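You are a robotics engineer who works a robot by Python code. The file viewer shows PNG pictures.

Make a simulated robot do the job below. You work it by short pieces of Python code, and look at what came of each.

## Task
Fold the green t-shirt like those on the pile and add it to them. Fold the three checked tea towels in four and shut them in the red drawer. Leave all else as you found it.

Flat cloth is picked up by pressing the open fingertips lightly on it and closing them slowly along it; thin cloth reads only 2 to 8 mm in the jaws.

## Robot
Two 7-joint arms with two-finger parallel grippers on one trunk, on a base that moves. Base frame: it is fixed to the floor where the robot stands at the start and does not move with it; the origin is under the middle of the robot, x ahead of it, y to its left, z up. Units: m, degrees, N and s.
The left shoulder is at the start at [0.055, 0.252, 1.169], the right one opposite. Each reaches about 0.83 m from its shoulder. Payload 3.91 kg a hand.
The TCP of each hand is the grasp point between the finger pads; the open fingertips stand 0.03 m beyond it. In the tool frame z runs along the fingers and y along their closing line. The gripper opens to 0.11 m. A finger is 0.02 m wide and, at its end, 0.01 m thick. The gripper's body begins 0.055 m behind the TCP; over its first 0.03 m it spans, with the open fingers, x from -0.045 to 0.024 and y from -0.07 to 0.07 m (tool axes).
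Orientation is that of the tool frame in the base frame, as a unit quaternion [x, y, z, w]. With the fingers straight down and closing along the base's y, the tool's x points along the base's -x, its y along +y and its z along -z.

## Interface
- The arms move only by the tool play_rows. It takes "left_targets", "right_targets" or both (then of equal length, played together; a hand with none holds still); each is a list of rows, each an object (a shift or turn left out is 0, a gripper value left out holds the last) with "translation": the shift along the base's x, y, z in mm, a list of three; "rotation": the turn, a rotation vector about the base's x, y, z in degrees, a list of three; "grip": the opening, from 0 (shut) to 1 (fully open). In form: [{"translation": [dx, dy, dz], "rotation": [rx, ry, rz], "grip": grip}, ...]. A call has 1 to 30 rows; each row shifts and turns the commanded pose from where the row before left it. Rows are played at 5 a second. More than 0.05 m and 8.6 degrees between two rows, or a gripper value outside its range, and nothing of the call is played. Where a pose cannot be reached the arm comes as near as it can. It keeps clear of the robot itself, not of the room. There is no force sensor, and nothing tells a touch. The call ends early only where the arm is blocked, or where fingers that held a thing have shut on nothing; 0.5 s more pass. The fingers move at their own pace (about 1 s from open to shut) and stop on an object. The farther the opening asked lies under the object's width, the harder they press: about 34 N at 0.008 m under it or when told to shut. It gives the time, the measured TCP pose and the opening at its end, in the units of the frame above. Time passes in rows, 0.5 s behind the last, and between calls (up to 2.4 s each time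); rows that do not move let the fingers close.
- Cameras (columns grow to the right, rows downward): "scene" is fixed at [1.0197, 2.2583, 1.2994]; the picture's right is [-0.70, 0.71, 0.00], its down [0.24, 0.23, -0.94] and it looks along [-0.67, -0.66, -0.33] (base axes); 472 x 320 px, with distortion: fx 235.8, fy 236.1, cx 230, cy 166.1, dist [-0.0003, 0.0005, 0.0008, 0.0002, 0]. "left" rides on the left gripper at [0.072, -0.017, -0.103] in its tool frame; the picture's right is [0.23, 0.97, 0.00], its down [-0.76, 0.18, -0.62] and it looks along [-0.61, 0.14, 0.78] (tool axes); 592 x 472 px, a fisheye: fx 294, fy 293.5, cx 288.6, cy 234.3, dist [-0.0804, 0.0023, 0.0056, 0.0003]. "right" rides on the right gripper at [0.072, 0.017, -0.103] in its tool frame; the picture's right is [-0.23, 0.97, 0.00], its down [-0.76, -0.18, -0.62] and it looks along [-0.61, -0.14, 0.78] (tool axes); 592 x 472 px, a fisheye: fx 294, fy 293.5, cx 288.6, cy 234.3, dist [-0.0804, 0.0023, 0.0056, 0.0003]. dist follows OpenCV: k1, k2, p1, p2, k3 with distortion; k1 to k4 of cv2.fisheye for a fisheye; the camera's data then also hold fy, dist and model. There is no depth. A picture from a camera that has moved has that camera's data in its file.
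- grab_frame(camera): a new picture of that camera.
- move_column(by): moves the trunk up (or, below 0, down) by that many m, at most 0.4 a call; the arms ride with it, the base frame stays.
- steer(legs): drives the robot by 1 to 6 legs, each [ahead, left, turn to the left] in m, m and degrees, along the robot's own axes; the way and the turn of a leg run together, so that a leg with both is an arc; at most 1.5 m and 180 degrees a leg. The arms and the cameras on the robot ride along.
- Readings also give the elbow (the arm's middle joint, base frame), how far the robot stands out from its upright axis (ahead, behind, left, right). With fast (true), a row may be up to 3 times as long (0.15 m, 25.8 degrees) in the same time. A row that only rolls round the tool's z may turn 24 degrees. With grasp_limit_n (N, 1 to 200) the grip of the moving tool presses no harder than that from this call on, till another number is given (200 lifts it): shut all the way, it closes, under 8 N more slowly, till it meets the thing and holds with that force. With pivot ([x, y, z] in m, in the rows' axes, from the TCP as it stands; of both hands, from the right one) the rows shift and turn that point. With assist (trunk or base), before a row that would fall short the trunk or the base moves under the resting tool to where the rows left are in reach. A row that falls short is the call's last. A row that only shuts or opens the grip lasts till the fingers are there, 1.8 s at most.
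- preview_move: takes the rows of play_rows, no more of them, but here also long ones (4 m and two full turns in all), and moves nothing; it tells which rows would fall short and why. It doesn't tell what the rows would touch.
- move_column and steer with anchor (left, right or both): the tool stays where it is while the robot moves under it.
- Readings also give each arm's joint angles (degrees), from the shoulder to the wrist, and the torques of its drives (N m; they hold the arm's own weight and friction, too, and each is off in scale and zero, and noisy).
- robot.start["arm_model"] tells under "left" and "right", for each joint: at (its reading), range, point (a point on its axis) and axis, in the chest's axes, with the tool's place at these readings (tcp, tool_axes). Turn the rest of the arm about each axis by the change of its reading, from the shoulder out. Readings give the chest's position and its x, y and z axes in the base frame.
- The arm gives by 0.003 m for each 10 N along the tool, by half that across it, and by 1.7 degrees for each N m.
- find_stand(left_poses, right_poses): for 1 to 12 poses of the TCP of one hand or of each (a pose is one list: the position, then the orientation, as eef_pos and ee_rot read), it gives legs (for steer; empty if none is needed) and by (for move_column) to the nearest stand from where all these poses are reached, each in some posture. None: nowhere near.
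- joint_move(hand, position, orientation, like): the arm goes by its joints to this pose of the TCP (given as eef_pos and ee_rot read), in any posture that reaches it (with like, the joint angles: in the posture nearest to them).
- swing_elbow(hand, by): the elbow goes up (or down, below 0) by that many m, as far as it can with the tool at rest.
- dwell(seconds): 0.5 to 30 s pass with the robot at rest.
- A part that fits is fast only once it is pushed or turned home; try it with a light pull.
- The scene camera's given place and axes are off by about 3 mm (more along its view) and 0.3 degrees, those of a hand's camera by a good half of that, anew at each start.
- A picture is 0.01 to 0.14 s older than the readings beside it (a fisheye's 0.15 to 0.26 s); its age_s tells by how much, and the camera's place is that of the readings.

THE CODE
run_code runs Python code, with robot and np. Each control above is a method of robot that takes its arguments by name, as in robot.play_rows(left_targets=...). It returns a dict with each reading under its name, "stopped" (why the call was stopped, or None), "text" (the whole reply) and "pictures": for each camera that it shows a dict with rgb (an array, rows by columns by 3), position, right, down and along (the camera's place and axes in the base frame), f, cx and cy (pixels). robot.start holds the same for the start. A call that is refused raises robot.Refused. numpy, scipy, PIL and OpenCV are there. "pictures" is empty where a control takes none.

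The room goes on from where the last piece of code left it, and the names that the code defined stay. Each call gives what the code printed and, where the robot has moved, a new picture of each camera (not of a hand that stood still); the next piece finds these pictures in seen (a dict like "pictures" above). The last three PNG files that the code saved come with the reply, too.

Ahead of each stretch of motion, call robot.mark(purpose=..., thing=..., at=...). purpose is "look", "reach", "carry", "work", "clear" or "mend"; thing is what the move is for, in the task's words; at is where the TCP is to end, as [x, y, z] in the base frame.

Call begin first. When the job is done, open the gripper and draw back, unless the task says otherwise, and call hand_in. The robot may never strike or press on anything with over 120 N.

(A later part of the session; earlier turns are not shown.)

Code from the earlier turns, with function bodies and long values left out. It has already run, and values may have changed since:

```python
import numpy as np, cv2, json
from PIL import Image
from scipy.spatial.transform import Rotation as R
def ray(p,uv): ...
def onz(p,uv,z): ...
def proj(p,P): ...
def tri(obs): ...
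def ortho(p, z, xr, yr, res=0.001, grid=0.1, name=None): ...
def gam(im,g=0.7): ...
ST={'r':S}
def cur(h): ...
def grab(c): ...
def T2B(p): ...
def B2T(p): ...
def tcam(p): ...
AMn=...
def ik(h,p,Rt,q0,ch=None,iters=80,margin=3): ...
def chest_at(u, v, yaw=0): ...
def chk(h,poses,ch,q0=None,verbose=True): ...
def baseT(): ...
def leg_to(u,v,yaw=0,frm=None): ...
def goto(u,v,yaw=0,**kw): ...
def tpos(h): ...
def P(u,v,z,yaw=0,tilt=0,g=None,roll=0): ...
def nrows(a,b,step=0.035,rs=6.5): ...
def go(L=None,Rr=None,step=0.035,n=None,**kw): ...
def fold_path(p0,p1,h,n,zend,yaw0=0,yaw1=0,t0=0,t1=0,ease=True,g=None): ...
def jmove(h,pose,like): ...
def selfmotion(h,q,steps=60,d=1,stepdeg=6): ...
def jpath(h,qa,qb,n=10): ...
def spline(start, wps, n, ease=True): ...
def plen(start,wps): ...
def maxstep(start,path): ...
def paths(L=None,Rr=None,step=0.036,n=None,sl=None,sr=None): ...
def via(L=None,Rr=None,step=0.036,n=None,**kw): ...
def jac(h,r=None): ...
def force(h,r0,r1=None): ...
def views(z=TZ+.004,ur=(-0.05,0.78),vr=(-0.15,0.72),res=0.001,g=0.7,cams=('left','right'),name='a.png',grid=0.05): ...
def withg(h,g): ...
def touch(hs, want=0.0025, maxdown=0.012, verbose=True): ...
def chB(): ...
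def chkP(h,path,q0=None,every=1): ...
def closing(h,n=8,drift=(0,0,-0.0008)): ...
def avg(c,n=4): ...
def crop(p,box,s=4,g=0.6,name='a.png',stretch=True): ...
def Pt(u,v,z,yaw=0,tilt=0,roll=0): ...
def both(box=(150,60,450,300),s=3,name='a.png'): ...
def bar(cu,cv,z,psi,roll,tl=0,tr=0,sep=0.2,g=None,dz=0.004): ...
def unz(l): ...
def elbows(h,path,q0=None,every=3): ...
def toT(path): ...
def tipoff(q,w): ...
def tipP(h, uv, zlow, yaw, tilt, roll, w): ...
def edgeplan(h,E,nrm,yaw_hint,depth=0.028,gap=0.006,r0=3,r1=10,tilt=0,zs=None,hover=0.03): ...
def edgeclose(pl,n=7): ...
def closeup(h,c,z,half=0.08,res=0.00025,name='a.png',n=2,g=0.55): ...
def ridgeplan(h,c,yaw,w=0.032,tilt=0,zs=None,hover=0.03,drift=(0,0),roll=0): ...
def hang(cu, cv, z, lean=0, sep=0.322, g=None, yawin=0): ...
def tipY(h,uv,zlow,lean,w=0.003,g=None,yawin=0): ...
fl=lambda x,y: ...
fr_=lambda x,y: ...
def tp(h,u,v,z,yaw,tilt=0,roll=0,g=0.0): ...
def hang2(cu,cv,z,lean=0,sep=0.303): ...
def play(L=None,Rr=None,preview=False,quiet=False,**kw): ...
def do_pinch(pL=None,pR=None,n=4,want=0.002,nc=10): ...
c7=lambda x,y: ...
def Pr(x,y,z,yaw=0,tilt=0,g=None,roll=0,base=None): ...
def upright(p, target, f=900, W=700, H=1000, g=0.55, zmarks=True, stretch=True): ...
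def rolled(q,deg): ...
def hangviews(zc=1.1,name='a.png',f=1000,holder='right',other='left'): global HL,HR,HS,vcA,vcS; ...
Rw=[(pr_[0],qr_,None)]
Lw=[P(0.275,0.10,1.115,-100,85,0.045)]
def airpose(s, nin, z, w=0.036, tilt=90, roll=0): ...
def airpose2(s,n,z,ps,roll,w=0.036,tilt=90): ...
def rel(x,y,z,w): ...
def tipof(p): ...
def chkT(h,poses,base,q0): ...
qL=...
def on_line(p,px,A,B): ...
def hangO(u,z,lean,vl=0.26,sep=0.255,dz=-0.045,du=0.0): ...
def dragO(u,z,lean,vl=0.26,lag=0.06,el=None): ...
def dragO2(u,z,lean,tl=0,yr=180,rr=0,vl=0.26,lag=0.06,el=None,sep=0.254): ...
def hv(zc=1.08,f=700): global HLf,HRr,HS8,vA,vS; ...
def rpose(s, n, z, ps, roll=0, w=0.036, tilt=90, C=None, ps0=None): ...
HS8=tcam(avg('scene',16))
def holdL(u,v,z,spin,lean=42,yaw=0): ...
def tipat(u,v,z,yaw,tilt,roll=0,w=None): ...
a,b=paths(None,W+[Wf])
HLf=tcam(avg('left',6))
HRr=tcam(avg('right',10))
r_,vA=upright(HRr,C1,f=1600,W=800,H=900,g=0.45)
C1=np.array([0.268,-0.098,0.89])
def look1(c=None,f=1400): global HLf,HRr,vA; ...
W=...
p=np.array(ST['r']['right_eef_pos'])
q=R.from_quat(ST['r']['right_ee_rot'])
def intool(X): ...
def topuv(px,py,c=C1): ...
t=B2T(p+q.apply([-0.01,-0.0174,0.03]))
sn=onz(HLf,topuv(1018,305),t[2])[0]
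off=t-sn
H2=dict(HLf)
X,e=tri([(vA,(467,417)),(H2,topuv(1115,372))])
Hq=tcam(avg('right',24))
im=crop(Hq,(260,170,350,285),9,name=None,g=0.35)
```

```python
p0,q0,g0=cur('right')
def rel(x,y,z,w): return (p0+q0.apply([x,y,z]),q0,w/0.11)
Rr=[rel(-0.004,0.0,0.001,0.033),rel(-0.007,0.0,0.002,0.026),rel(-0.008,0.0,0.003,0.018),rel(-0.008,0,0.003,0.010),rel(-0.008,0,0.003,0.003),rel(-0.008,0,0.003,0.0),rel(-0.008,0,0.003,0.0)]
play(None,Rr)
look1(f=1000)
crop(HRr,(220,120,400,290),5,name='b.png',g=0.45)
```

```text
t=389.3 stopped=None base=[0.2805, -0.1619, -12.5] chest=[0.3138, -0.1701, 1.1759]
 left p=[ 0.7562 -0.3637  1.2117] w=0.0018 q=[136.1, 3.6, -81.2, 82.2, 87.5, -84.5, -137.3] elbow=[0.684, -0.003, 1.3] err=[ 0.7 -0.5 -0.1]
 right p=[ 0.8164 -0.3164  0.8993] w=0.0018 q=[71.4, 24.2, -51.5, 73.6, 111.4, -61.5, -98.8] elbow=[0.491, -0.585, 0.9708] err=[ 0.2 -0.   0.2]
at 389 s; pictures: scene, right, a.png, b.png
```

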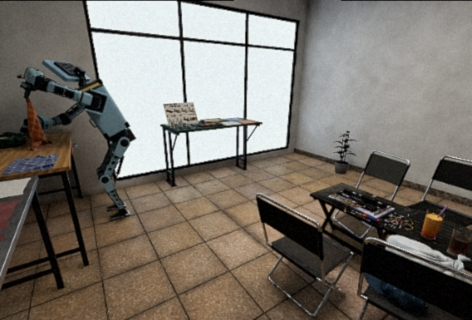

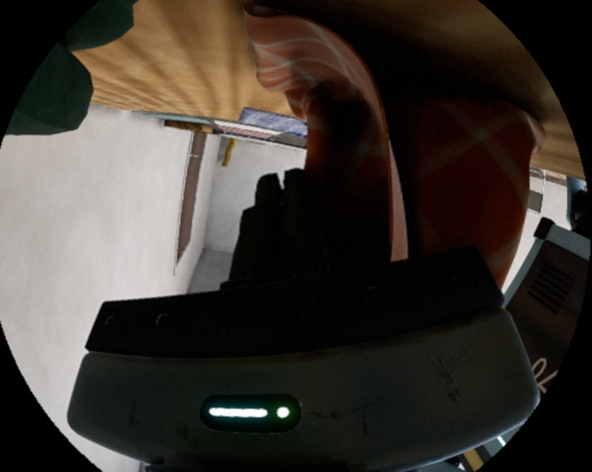

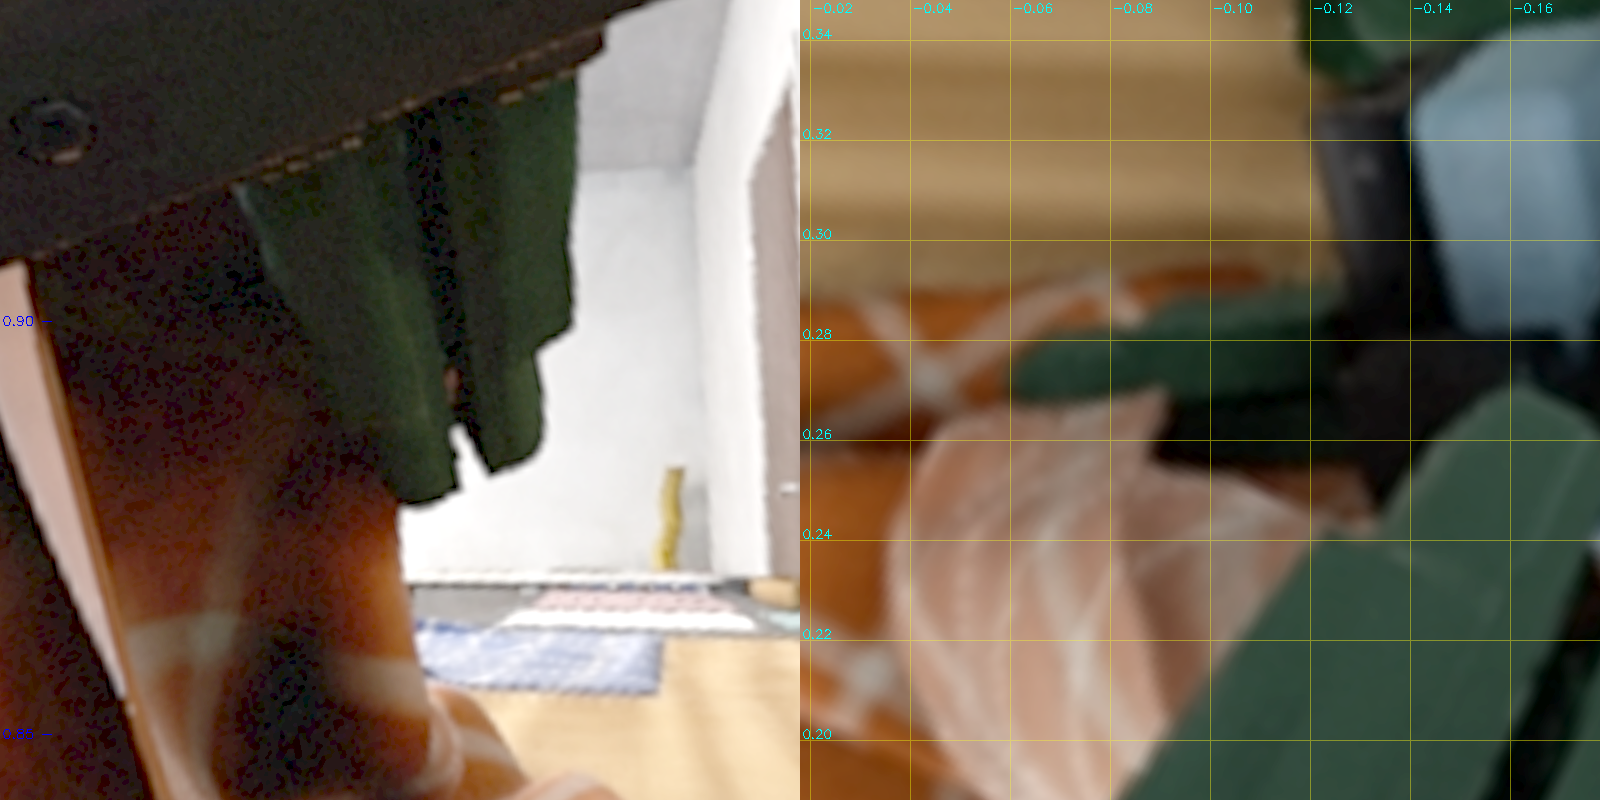

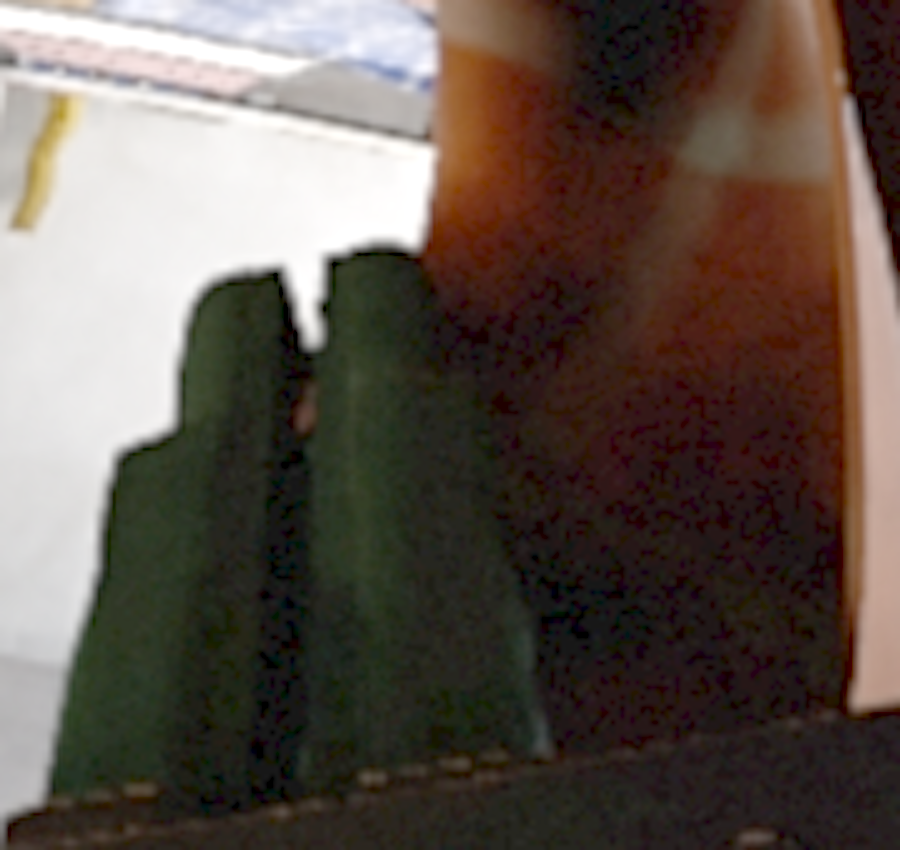

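```python
print(AMn['left']['rng'],AMn['right']['rng'])
print(ST['r']["left joints allow a turn about the tool's z of"],ST['r']["right joints allow a turn about the tool's z of"])
p0,q0,g0=cur('right')
def rel(x,y,z,w): return (p0+q0.apply([x,y,z]),q0,w/0.11)
R0_=[rel(0,0,0,0.012),rel(0.002,0.002,-0.002,0.026),rel(0.006,0.004,-0.012,0.034)]
Rw=[rel(0.006,-0.004,-0.07,0.038),tipat(0.27,-0.24,0.97,78,72,-20,0.038),tipat(0.20,-0.17,1.075,44,74,-20,0.038)]
Lw=[holdL(0.24,-0.15,1.205,100,31,-26),holdL(0.27,-0.06,1.31,92,38,-12),holdL(0.29,0.0,1.39,70,44,0)]
a,b=paths(Lw,Rw,step=0.036,sr=R0_[-1])
print(len(a)); elbows('left',a,every=4);elbows('right',b,every=3)
print([round(float(np.linalg.norm((tipof(x)-tipof(y))[:2])),3) for x,y in zip(a,b)])
qL=ST['r']['left_joint angles']
for p in a: qL,_,_=ik('left',p[0],p[1],qL)
print(qL)
```

```text
[[ -66.  170.]
 [ -23.  147.]
 [-147.  147.]
 [   2.  144.]
 [-164.  164.]
 [-115.  115.]
 [-172.  172.]] [[ -66.  170.]
 [ -23.  147.]
 [-147.  147.]
 [   2.  144.]
 [-164.  164.]
 [-115.  115.]
 [-172.  172.]]
Traceback (most recent call last):
  File "code149", line 3, in <module>
    print(ST['r']["left joints allow a turn about the tool's z of"],ST['r']["right joints allow a turn about the tool's z of"])
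          ~~~~~~~^^^^^^^^^^^^^^^^^^^^^^^^^^^^^^^^^^^^^^^^^^^^^^^^^^
KeyError: "left joints allow a turn about the tool's z of"
at 389 s; pictures: none, as the robot has not moved
```

```python
p0,q0,g0=cur('right')
def rel(x,y,z,w): return (p0+q0.apply([x,y,z]),q0,w/0.11)
R0_=[rel(0,0,0,0.012),rel(0.002,0.002,-0.002,0.026),rel(0.004,0.002,-0.012,0.034)]
Rw=[rel(0.0,-0.004,-0.07,0.038),tipat(0.265,-0.24,0.97,78,72,-20,0.038),tipat(0.20,-0.17,1.075,44,74,-20,0.038)]
Lw=[holdL(0.24,-0.15,1.205,100,31,-26),holdL(0.27,-0.06,1.31,92,38,-12),holdL(0.29,0.0,1.39,70,44,0)]
a,b=paths(Lw,Rw,step=0.036,sr=R0_[-1])
print(len(a)); elbows('left',a,every=4);elbows('right',b,every=3)
print([round(float(np.linalg.norm((tipof(x)-tipof(y))[:2])),3) for x,y in zip(a,b)])
c0=cur('left'); A=[c0]*3+a; Bq=R0_+b
pv=play(A,Bq,preview=True,quiet=True)
```

```text
11
left 1 [ 0.225 -0.145  1.228] [ 137.    5.  -81.   82.   88.  -85. -137.] 0.0mm elbow [0.069 0.187 1.308]
left 5 [ 0.251 -0.059  1.33 ] [ 146.   12.  -79.   78.   87.  -92. -127.] 0.0mm elbow [0.041 0.23  1.351]
left 9 [ 0.267 -0.008  1.398] [ 152.   13.  -79.   70.   84.  -96. -111.] 0.0mm elbow [0.02  0.236 1.378]
left 11 [0.269 0.    1.412] [ 153.   13.  -80.   68.   83.  -97. -105.] 0.1mm elbow [0.016 0.232 1.384]
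right 1 [ 0.273 -0.128  0.91 ] [ 72.  28. -50.  74. 113. -64. -99.] 0.0mm elbow [ 0.006 -0.449  0.977]
right 4 [ 0.272 -0.233  0.955] [ 68.  41. -43.  83. 120. -64. -94.] 0.0mm elbow [-0.034 -0.52   0.996]
right 7 [ 0.235 -0.266  1.015] [ 61.  59. -39. 109. 114. -39. -69.] 0.2mm elbow [-0.101 -0.59   1.031]
right 10 [ 0.191 -0.213  1.071] [ 65.  61. -44. 134.  51. -35.   4.] 0.0mm elbow [-0.098 -0.597  1.048]
right 11 [ 0.179 -0.19   1.083] [ 65.  55. -42. 139.  40. -46.  14.] 0.2mm elbow [-0.08  -0.576  1.026]
[0.061, 0.029, 0.053, 0.12, 0.174, 0.197, 0.212, 0.218, 0.215, 0.204, 0.192]
PREVIEW every row is in reach
at 389 s; pictures: scene
```

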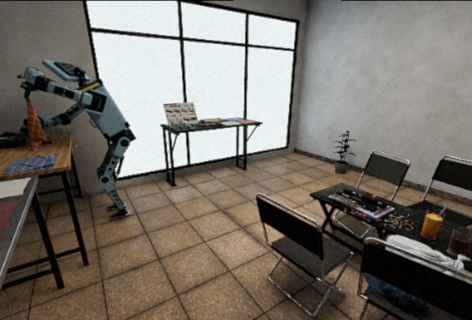

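```python
Rw=[rel(0.0,-0.004,-0.07,0.038),tipat(0.275,-0.21,0.98,78,72,-20,0.038),tipat(0.255,-0.18,1.075,58,76,-18,0.038)]
a,b=paths(Lw,Rw,step=0.036,sr=R0_[-1]); elbows('right',b,every=4)
A=[c0]*3+a; Bq=R0_+b
pv=play(A,Bq,preview=True,quiet=True)
if 'every row' in pv['text']:
    robot.mark(purpose='mend',thing='orange tea towel',at=[float(x) for x in Lw[-1][0]])
    play(A,Bq,quiet=True)
    goto(-0.36,0.10,0)
    hv(1.08,f=600)
```

```text
right 1 [ 0.272 -0.126  0.907] [  71.   27.  -50.   74.  113.  -64. -100.] 0.0mm elbow [ 0.006 -0.447  0.976]
right 5 [ 0.272 -0.233  0.976] [ 68.  43. -42.  88. 119. -59. -87.] 0.0mm elbow [-0.039 -0.53   1.001]
right 9 [ 0.245 -0.218  1.067] [ 72.  56. -47. 114.  98. -32. -44.] 0.0mm elbow [-0.068 -0.58   1.048]
right 10 [ 0.24  -0.205  1.082] [ 75.  57. -50. 118.  86. -29. -29.] 0.0mm elbow [-0.063 -0.58   1.057]
PREVIEW every row is in reach
t=395.1 stopped=None base=[0.2434, 0.0085, -12.7] chest=[0.2781, 0.0025, 1.176]
 left p=[ 0.8016 -0.0509  1.412 ] w=0.0018 q=[153.1, 12.5, -79.2, 68.0, 82.2, -97.2, -105.4] elbow=[0.6069, 0.2309, 1.3831] err=[0. 0. 0.]
 right p=[ 0.7272 -0.2437  1.0823] w=0.0366 q=[75.0, 56.4, -49.6, 118.0, 86.6, -29.7, -29.7] elbow=[0.3489, -0.543, 1.0559] err=[0. 0. 0.]
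baseT [-0.3605  0.0951 -0.1   ]
at 396 s; pictures: scene, right, left, a.png, b.png
```

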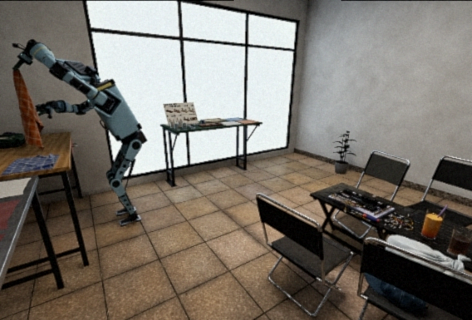

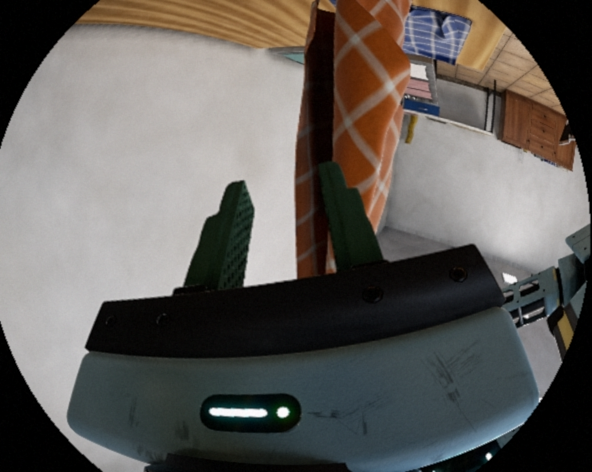

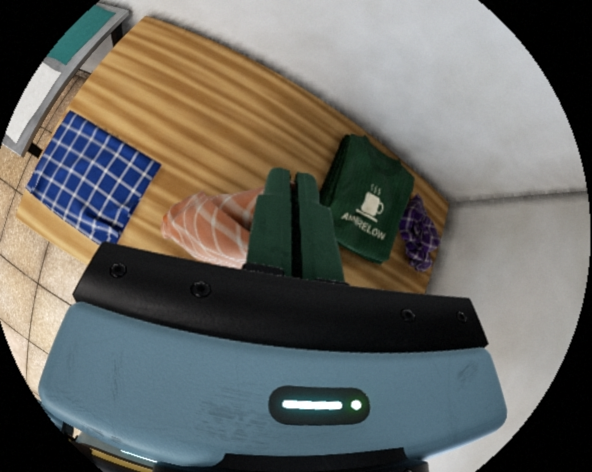

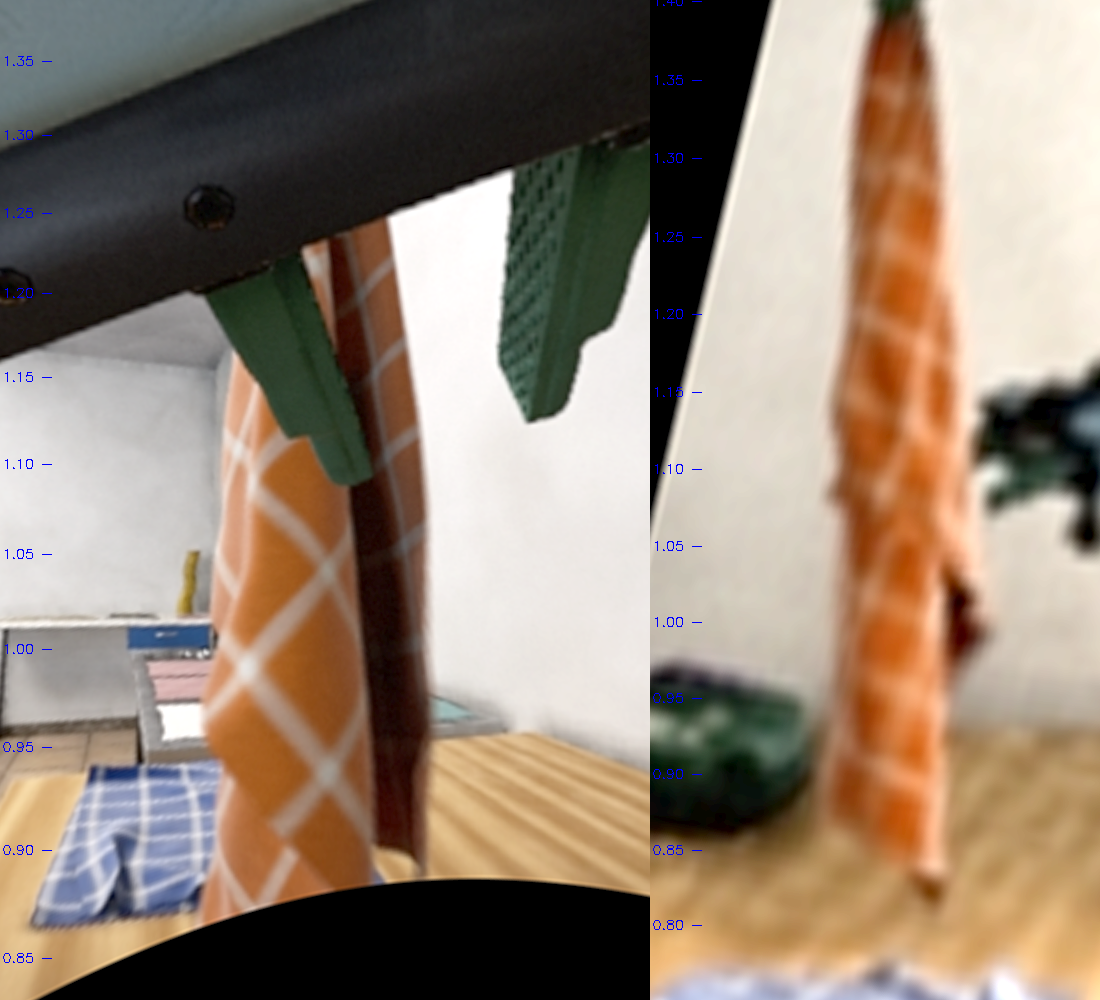

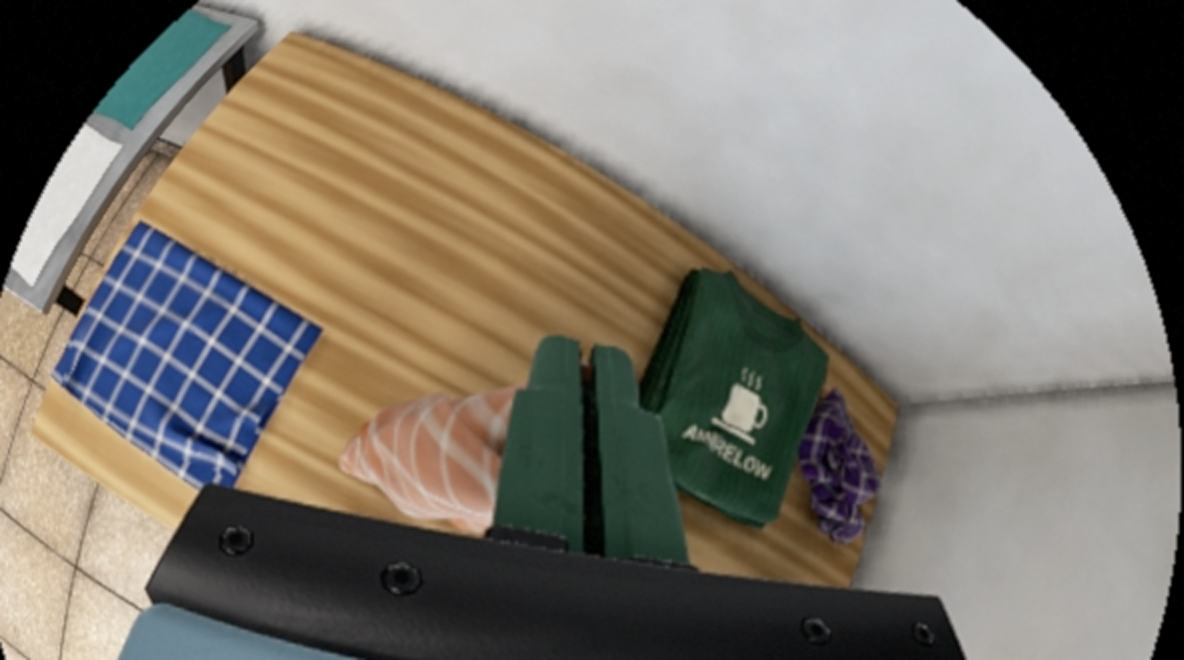

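```python
def spinrows(h,deg,n):
    p,q,_=cur(h); t=np.arange(1,n+1)/n; s=0.55*t+0.45*(3*t*t-2*t**3)
    return [(p.copy(),rolled(q,deg*x),None) for x in s]
S=spinrows('left',-272,17)
pv=play(S,None,preview=True,quiet=True)
if 'every row' in pv['text']:
    play(S,None); hv(1.08,f=800)
```

```text
PREVIEW every row is in reach
t=401.7 stopped=None base=[0.2434, 0.0086, -12.7] chest=[0.2778, 0.0021, 1.177]
 left p=[ 0.8014 -0.0513  1.4119] w=0.0018 q=[143.5, 9.3, -62.0, 68.4, 66.5, -107.2, 164.0] elbow=[0.631, 0.21, 1.347] err=[-0.2 -0.4 -0.1]
 right p=[ 0.7272 -0.2441  1.0822] w=0.0366 q=[74.9, 56.4, -49.7, 117.9, 86.6, -29.6, -29.8] elbow=[0.3488, -0.5432, 1.0569] err=[ 0.  -0.4 -0.1]
at 402 s; pictures: scene, left, a.png, b.png
```

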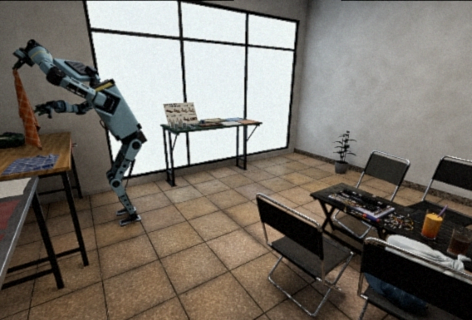

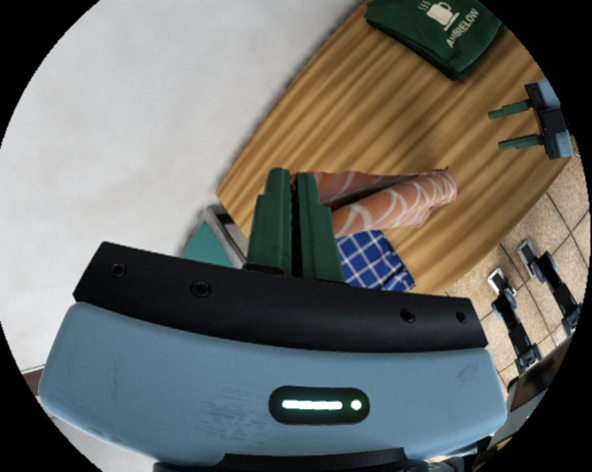

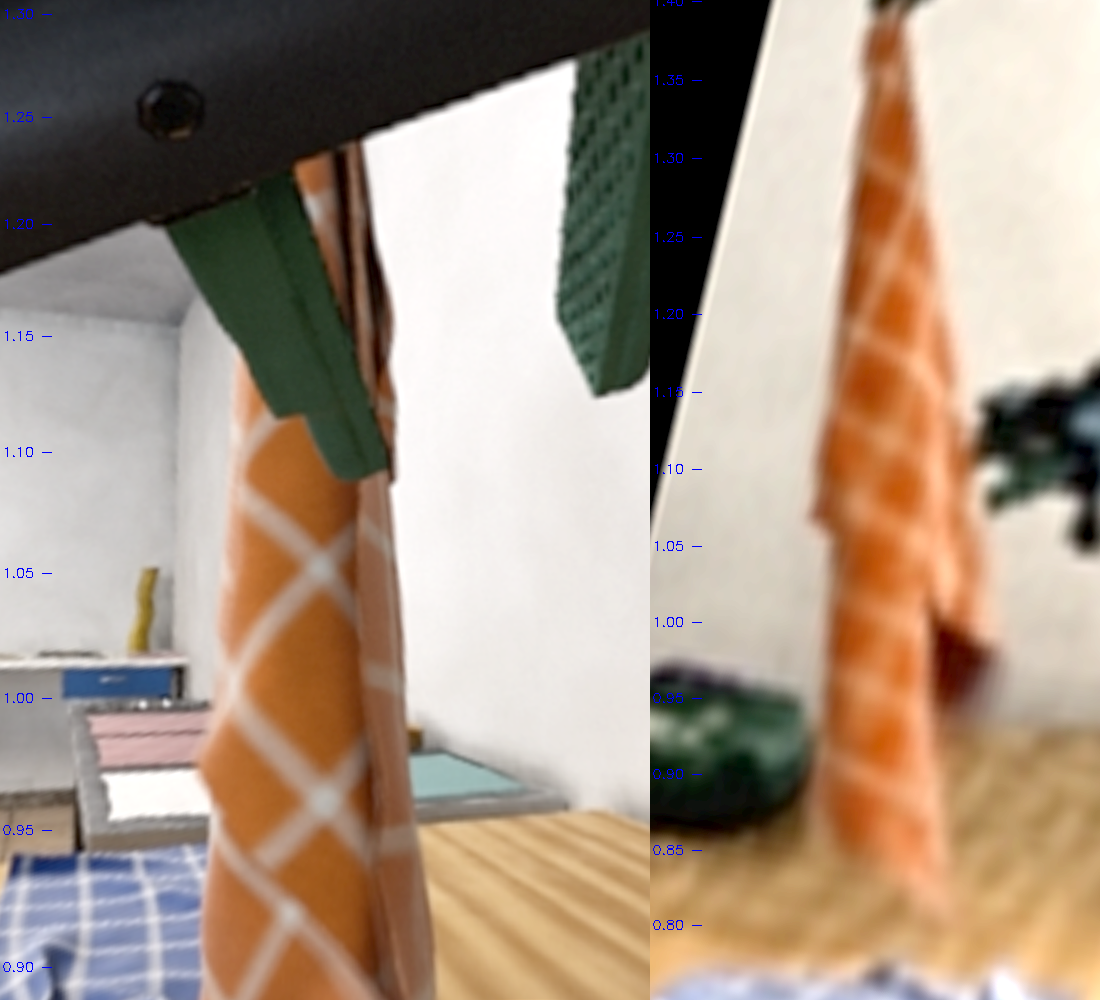

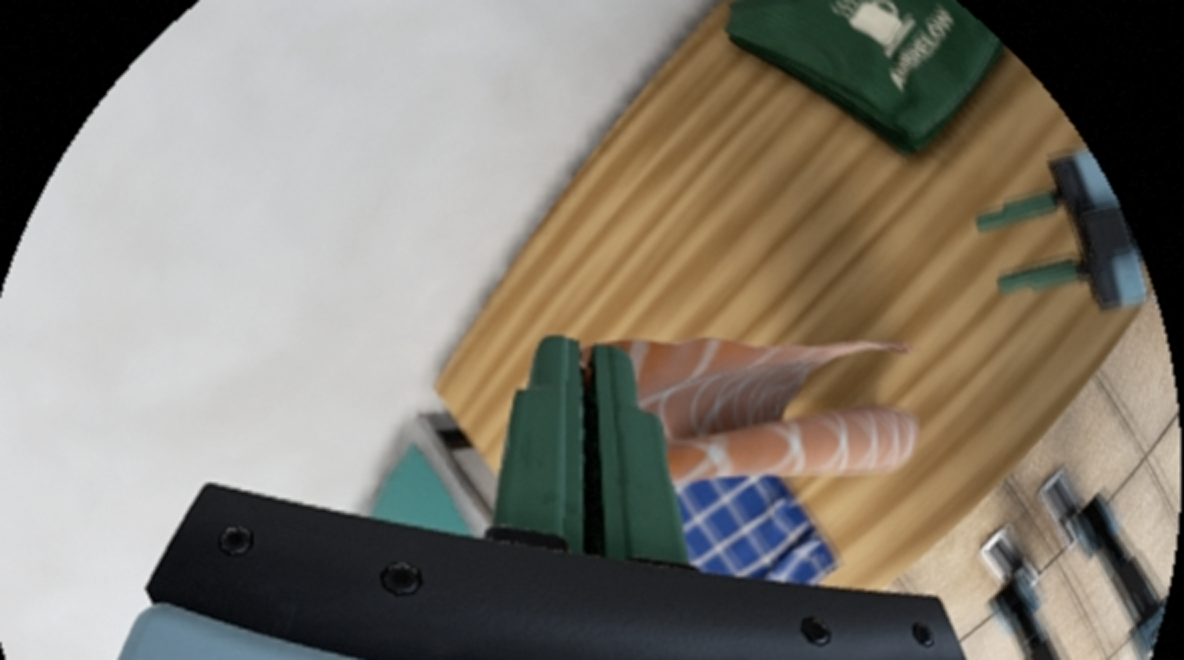

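```python
hv(1.08,f=800)
r_,vA=upright(HRr,[0.24,0.17,1.10],f=2000,W=600,H=900,g=0.55); s_,vS=upright(HS8,[0.22,0.16,1.11],f=7000,W=600,H=900,g=0.75)
Image.fromarray(np.hstack([r_,s_])).save('c.png'); print(tipof(cur('left')),HRr['position'],HLf['position'])
```

```text
[0.2181 0.1588 1.3905] [ 0.1095 -0.1491  1.0357] [0.1543 0.0982 1.5167]
at 405 s; pictures: a.png, b.png, c.png
```

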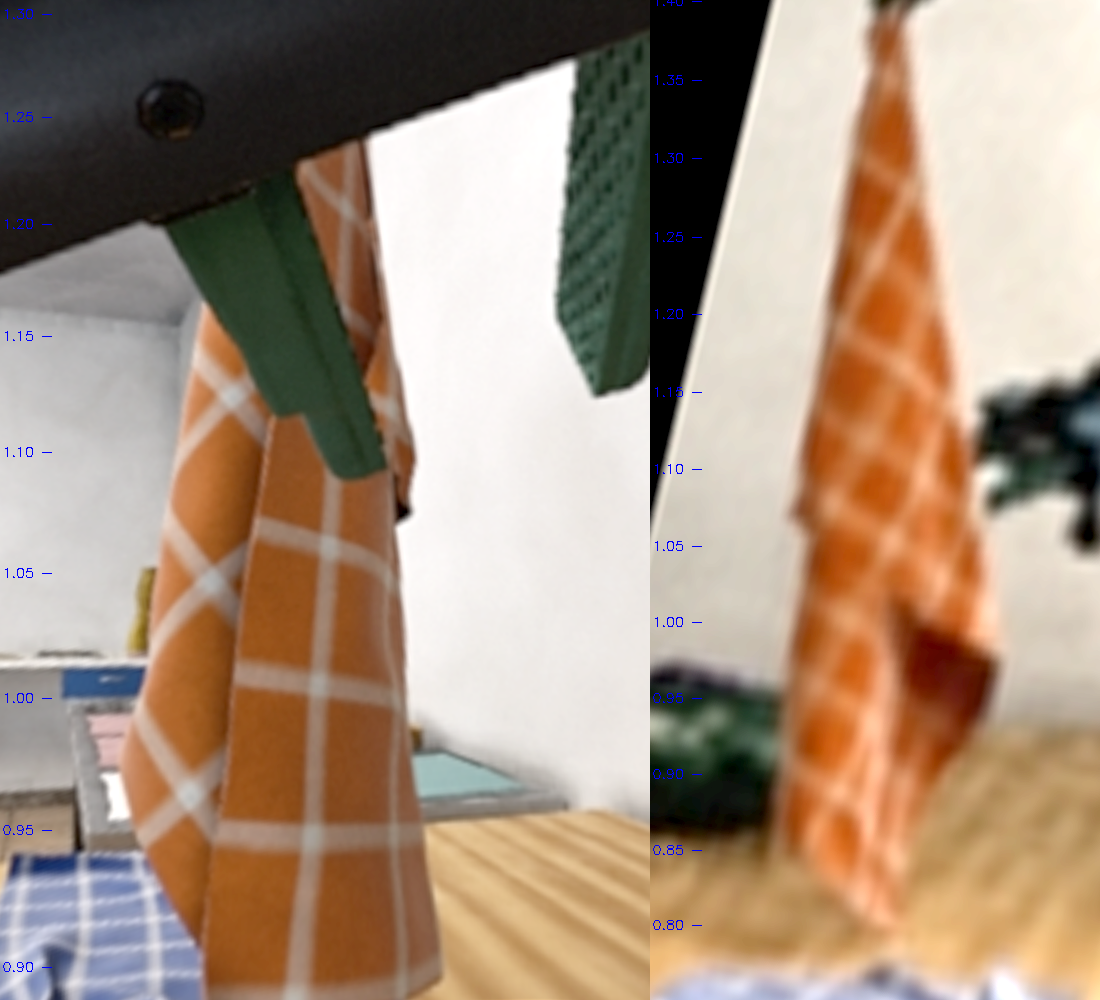

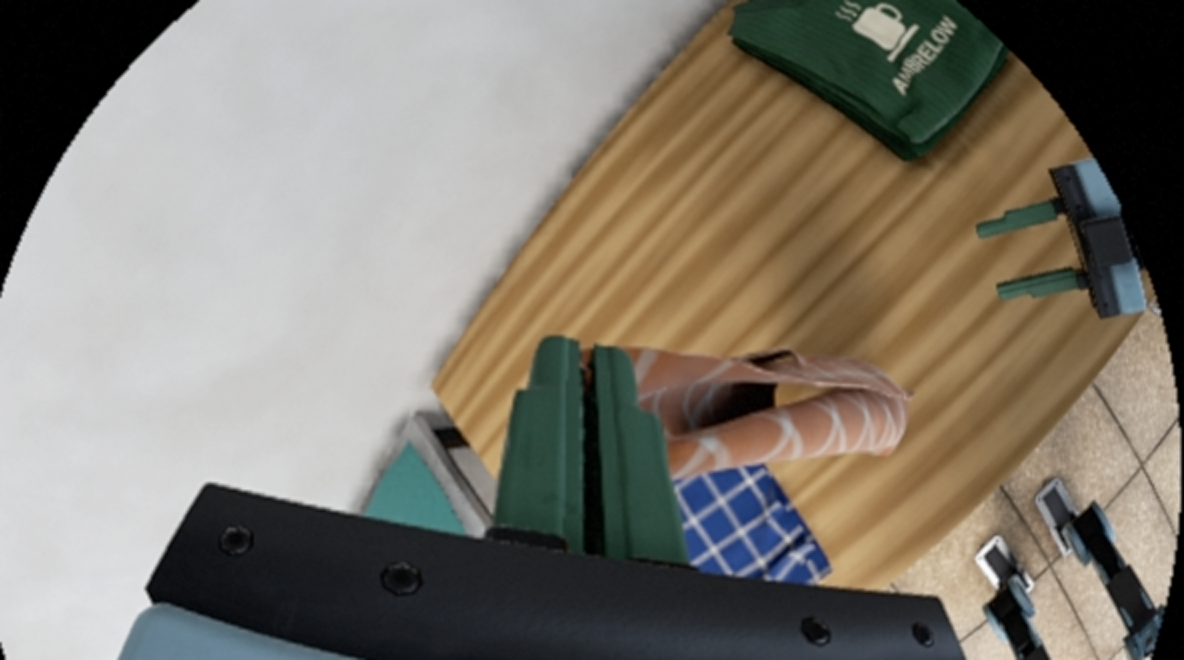

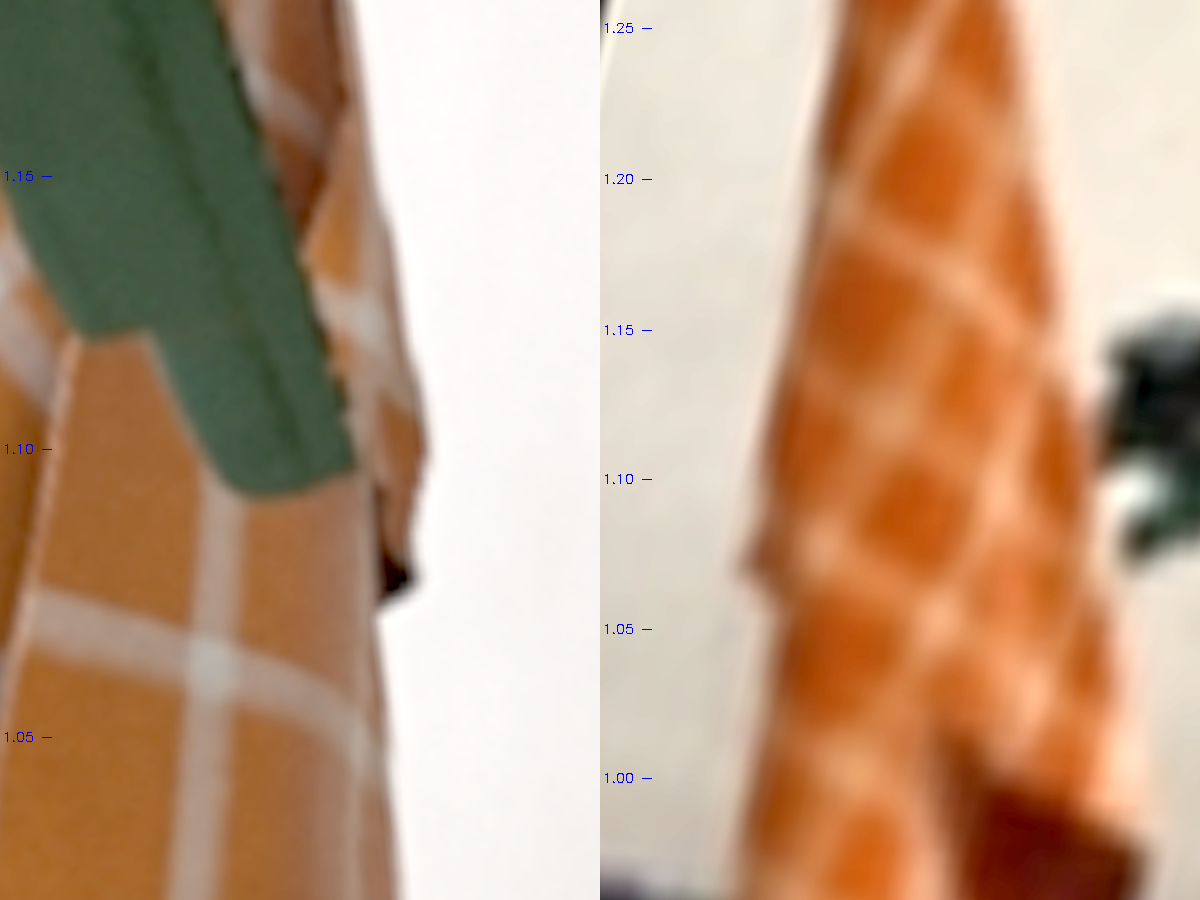

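```python
HLf=tcam(avg('left',12)); HRr=tcam(avg('right',8))
t_,vT=upright(HLf,[0.25,0.16,1.09],f=3000,W=800,H=900,g=0.6,zmarks=False)
r_,vA=upright(HRr,[0.25,0.16,1.10],f=2400,W=600,H=900,g=0.5)
Image.fromarray(np.hstack([r_,t_])).save('a.png')
Image.fromarray(gam(ortho(HLf,1.09,(0.15,0.32),(0.07,0.26),0.0002,0.02),0.6)).save('b.png')
```

```text
at 407 s; pictures: a.png, b.png
```

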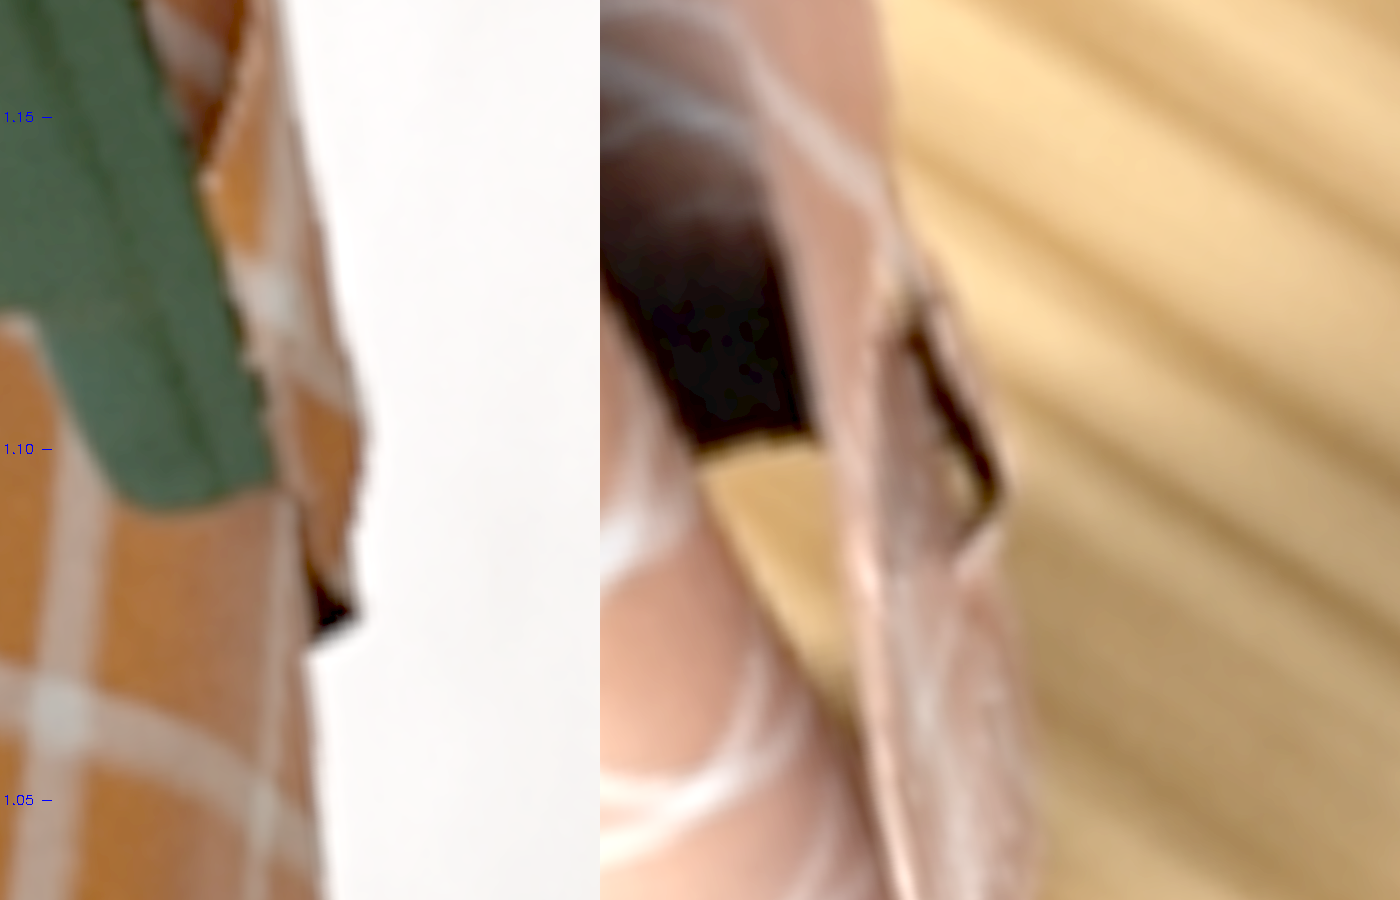

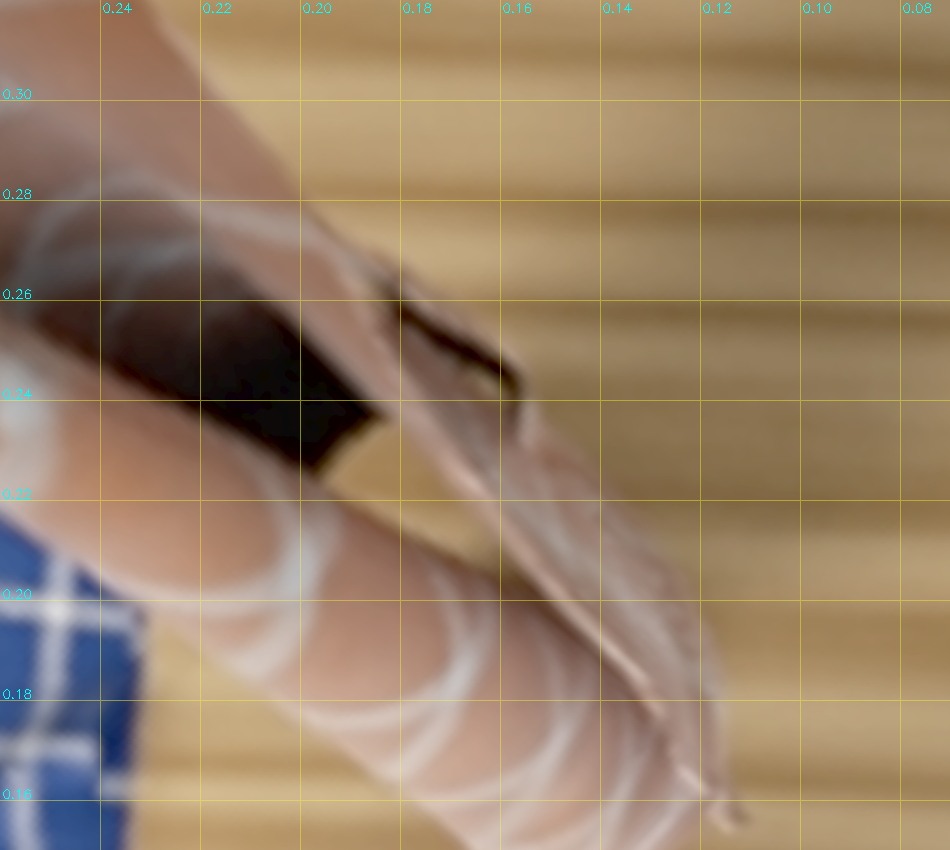

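```python
# offset between the cameras, from the right hand's fingertips as the left camera sees them
p=np.array(ST['r']['right_eef_pos']);q=R.from_quat(ST['r']['right_ee_rot'])
for y,px in ((-0.0183,(978,230)),(0.0183,(999,291))):
    t=B2T(p+q.apply([0,y+np.sign(y)*0.004,0.03])); sn=onz(HLf,(px[0]/2,px[1]/2),t[2])[0]; print(t.round(3),(t-sn).round(4))
for nm,pt in (('kink',(1003-600,497)),('corner',(958-600,577)),('mid',(985-600,540)),('up',(930-600,300))):
    dd=ray(vT,pt)[0];o=vT['position']
    print(nm,[( (o+dd*(z-o[2])/dd[2]).round(3), proj(vA,o+dd*(z-o[2])/dd[2])[0].round()) for z in (1.18,1.16,1.14,1.12,1.10,1.08)])
```

```text
[ 0.201 -0.031  1.082] [-0.0032 -0.0048  0.    ]
[ 0.163 -0.011  1.068] [-0.0003 -0.0062  0.    ]
kink [(array([0.225, 0.144, 1.18 ]), array([ 188., -145.])), (array([0.229, 0.146, 1.16 ]), array([207.,   1.])), (array([0.234, 0.149, 1.14 ]), array([227., 148.])), (array([0.238, 0.152, 1.12 ]), array([246., 293.])), (array([0.242, 0.154, 1.1  ]), array([266., 439.])), (array([0.246, 0.157, 1.08 ]), array([285., 584.]))]
corner [(array([0.215, 0.143, 1.18 ]), array([ 117., -161.])), (array([0.218, 0.145, 1.16 ]), array([133., -13.])), (array([0.222, 0.148, 1.14 ]), array([149., 135.])), (array([0.225, 0.151, 1.12 ]), array([164., 282.])), (array([0.229, 0.153, 1.1  ]), array([180., 430.])), (array([0.232, 0.156, 1.08 ]), array([196., 578.]))]
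mid [(array([0.22 , 0.143, 1.18 ]), array([ 154., -155.])), (array([0.224, 0.145, 1.16 ]), array([172.,  -8.])), (array([0.228, 0.148, 1.14 ]), array([190., 140.])), (array([0.232, 0.151, 1.12 ]), array([207., 287.])), (array([0.235, 0.153, 1.1  ]), array([225., 434.])), (array([0.239, 0.156, 1.08 ]), array([243., 580.]))]
up [(array([0.241, 0.164, 1.18 ]), array([233., -74.])), (array([0.246, 0.168, 1.16 ]), array([254.,  66.])), (array([0.251, 0.172, 1.14 ]), array([274., 204.])), (array([0.256, 0.175, 1.12 ]), array([294., 341.])), (array([0.261, 0.179, 1.1  ]), array([314., 477.])), (array([0.266, 0.183, 1.08 ]), array([334., 612.]))]
at 407 s; pictures: none, as the robot has not moved
```

```python
C1=np.array([0.227,0.148,1.098])
W=[rpose(-0.075,-0.02,1.08,42,tilt=74,roll=-15,w=0.036,ps0=35),rpose(-0.02,-0.012,1.073,36,tilt=72,roll=-15,w=0.036,ps0=35),rpose(-0.004,0.016,1.073,35,tilt=72,roll=-15,w=0.036)]
Wf=rpose(0.028,0.014,1.08,38,tilt=70,roll=-20,w=0.036,ps0=35)
a,b=paths(None,W+[Wf]); elbows('right',b,every=2)
pv=play(None,b,preview=True,quiet=True)
def look2(c=None,f=1000):
    global HRr,HLf,vA
    c=C1 if c is None else c
    HRr=tcam(avg('right',8)); r_,vA=upright(HRr,c,f=f,W=800,H=800,g=0.45)
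    HLf=tcam(avg('left',8)); Image.fromarray(np.hstack([r_,gam(ortho(HLf,c[2],(c[0]-0.08,c[0]+0.08),(c[1]-0.08,c[1]+0.08),0.0002,0.02),0.6)[:800]])).save('a.png')
if 'every row' in pv['text']:
    robot.mark(purpose='reach',thing='orange tea towel',at=[float(x) for x in Wf[0]])
    via(None,W,step=0.022); look2()
```

```text
right 1 [ 0.162 -0.019  1.087] [ 76.  53. -51. 122.  67. -32.  -9.] 0.0mm elbow [-0.122 -0.407  1.051]
right 3 [0.166 0.051 1.093] [ 75.  35. -50. 125.  34. -53.  18.] 0.2mm elbow [-0.073 -0.33   1.006]
right 5 [0.204 0.114 1.087] [ 78.  20. -54. 114.  21. -63.  24.] 0.0mm elbow [-0.035 -0.245  0.998]
right 7 [0.232 0.146 1.096] [ 85.  16. -56. 104.  26. -59.  17.] 0.0mm elbow [-0.013 -0.221  1.026]
PREVIEW every row is in reach
t=409.5 stopped=None base=[0.2434, 0.0086, -12.7] chest=[0.2783, 0.0021, 1.1753]
 left p=[ 0.8013 -0.051   1.4119] w=0.0018 q=[144.7, 9.7, -63.6, 68.2, 68.2, -106.3, 164.1] elbow=[0.6289, 0.212, 1.35] err=[-0.3 -0.1 -0.1]
 right p=[ 0.7999 -0.0813  1.087 ] w=0.0366 q=[78.2, 16.8, -53.9, 112.8, 18.2, -64.4, 24.0] elbow=[0.494, -0.3789, 0.9929] err=[-0.2 -0.1  0.3]
at 410 s; pictures: scene, right, a.png
```

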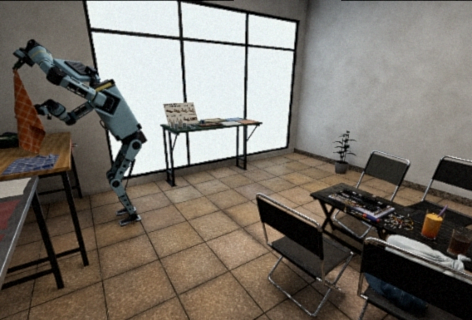

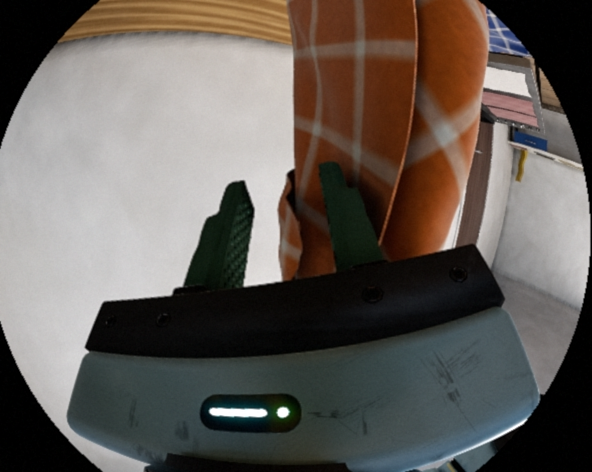

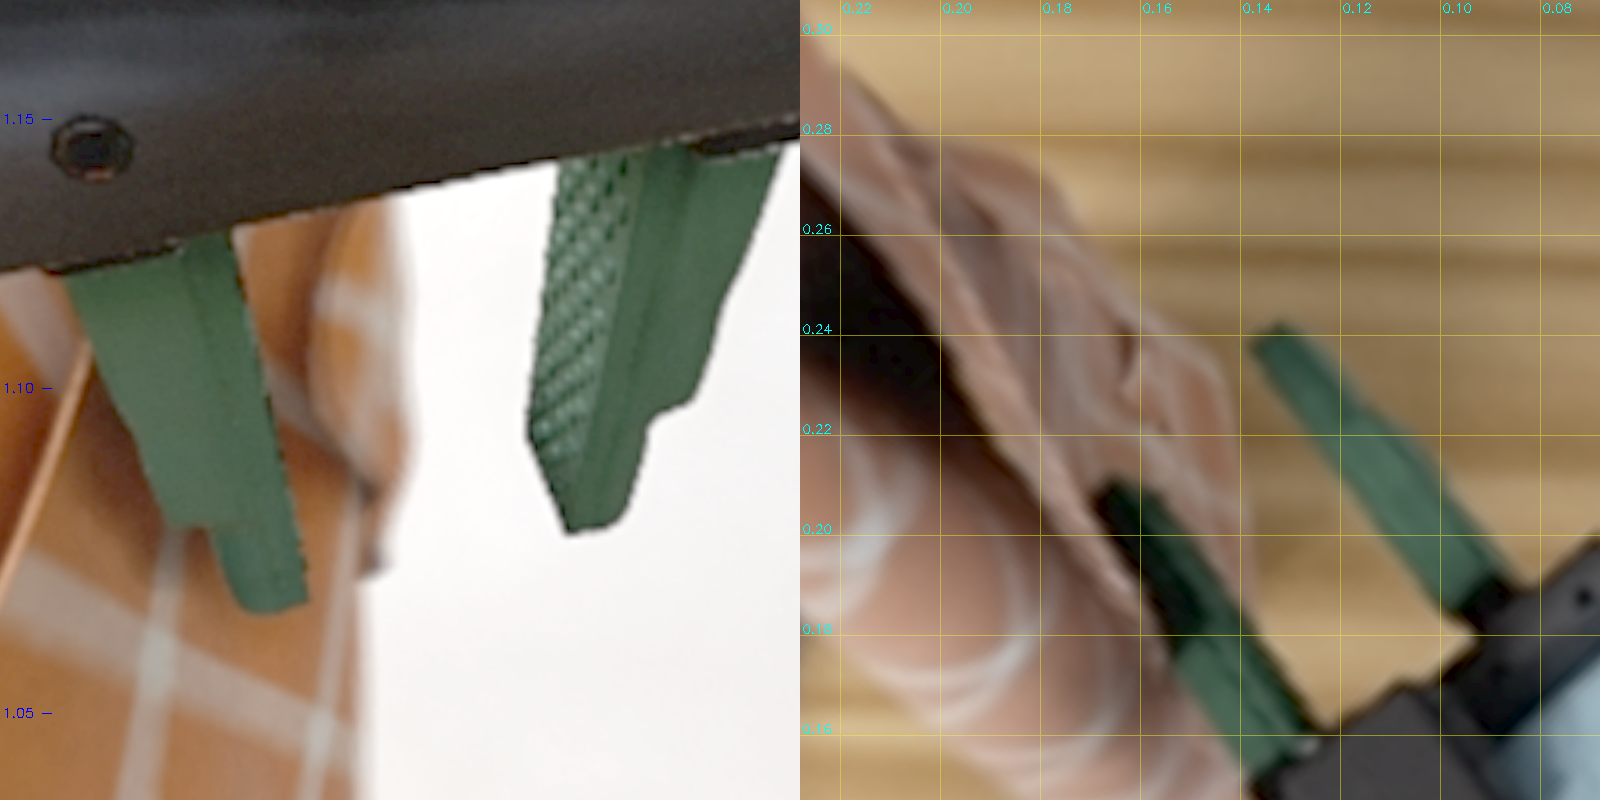

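```python
look2()
crop(HRr,(250,140,370,290),6,name='b.png',g=0.7)
```

```text
at 412 s; pictures: a.png, b.png
```

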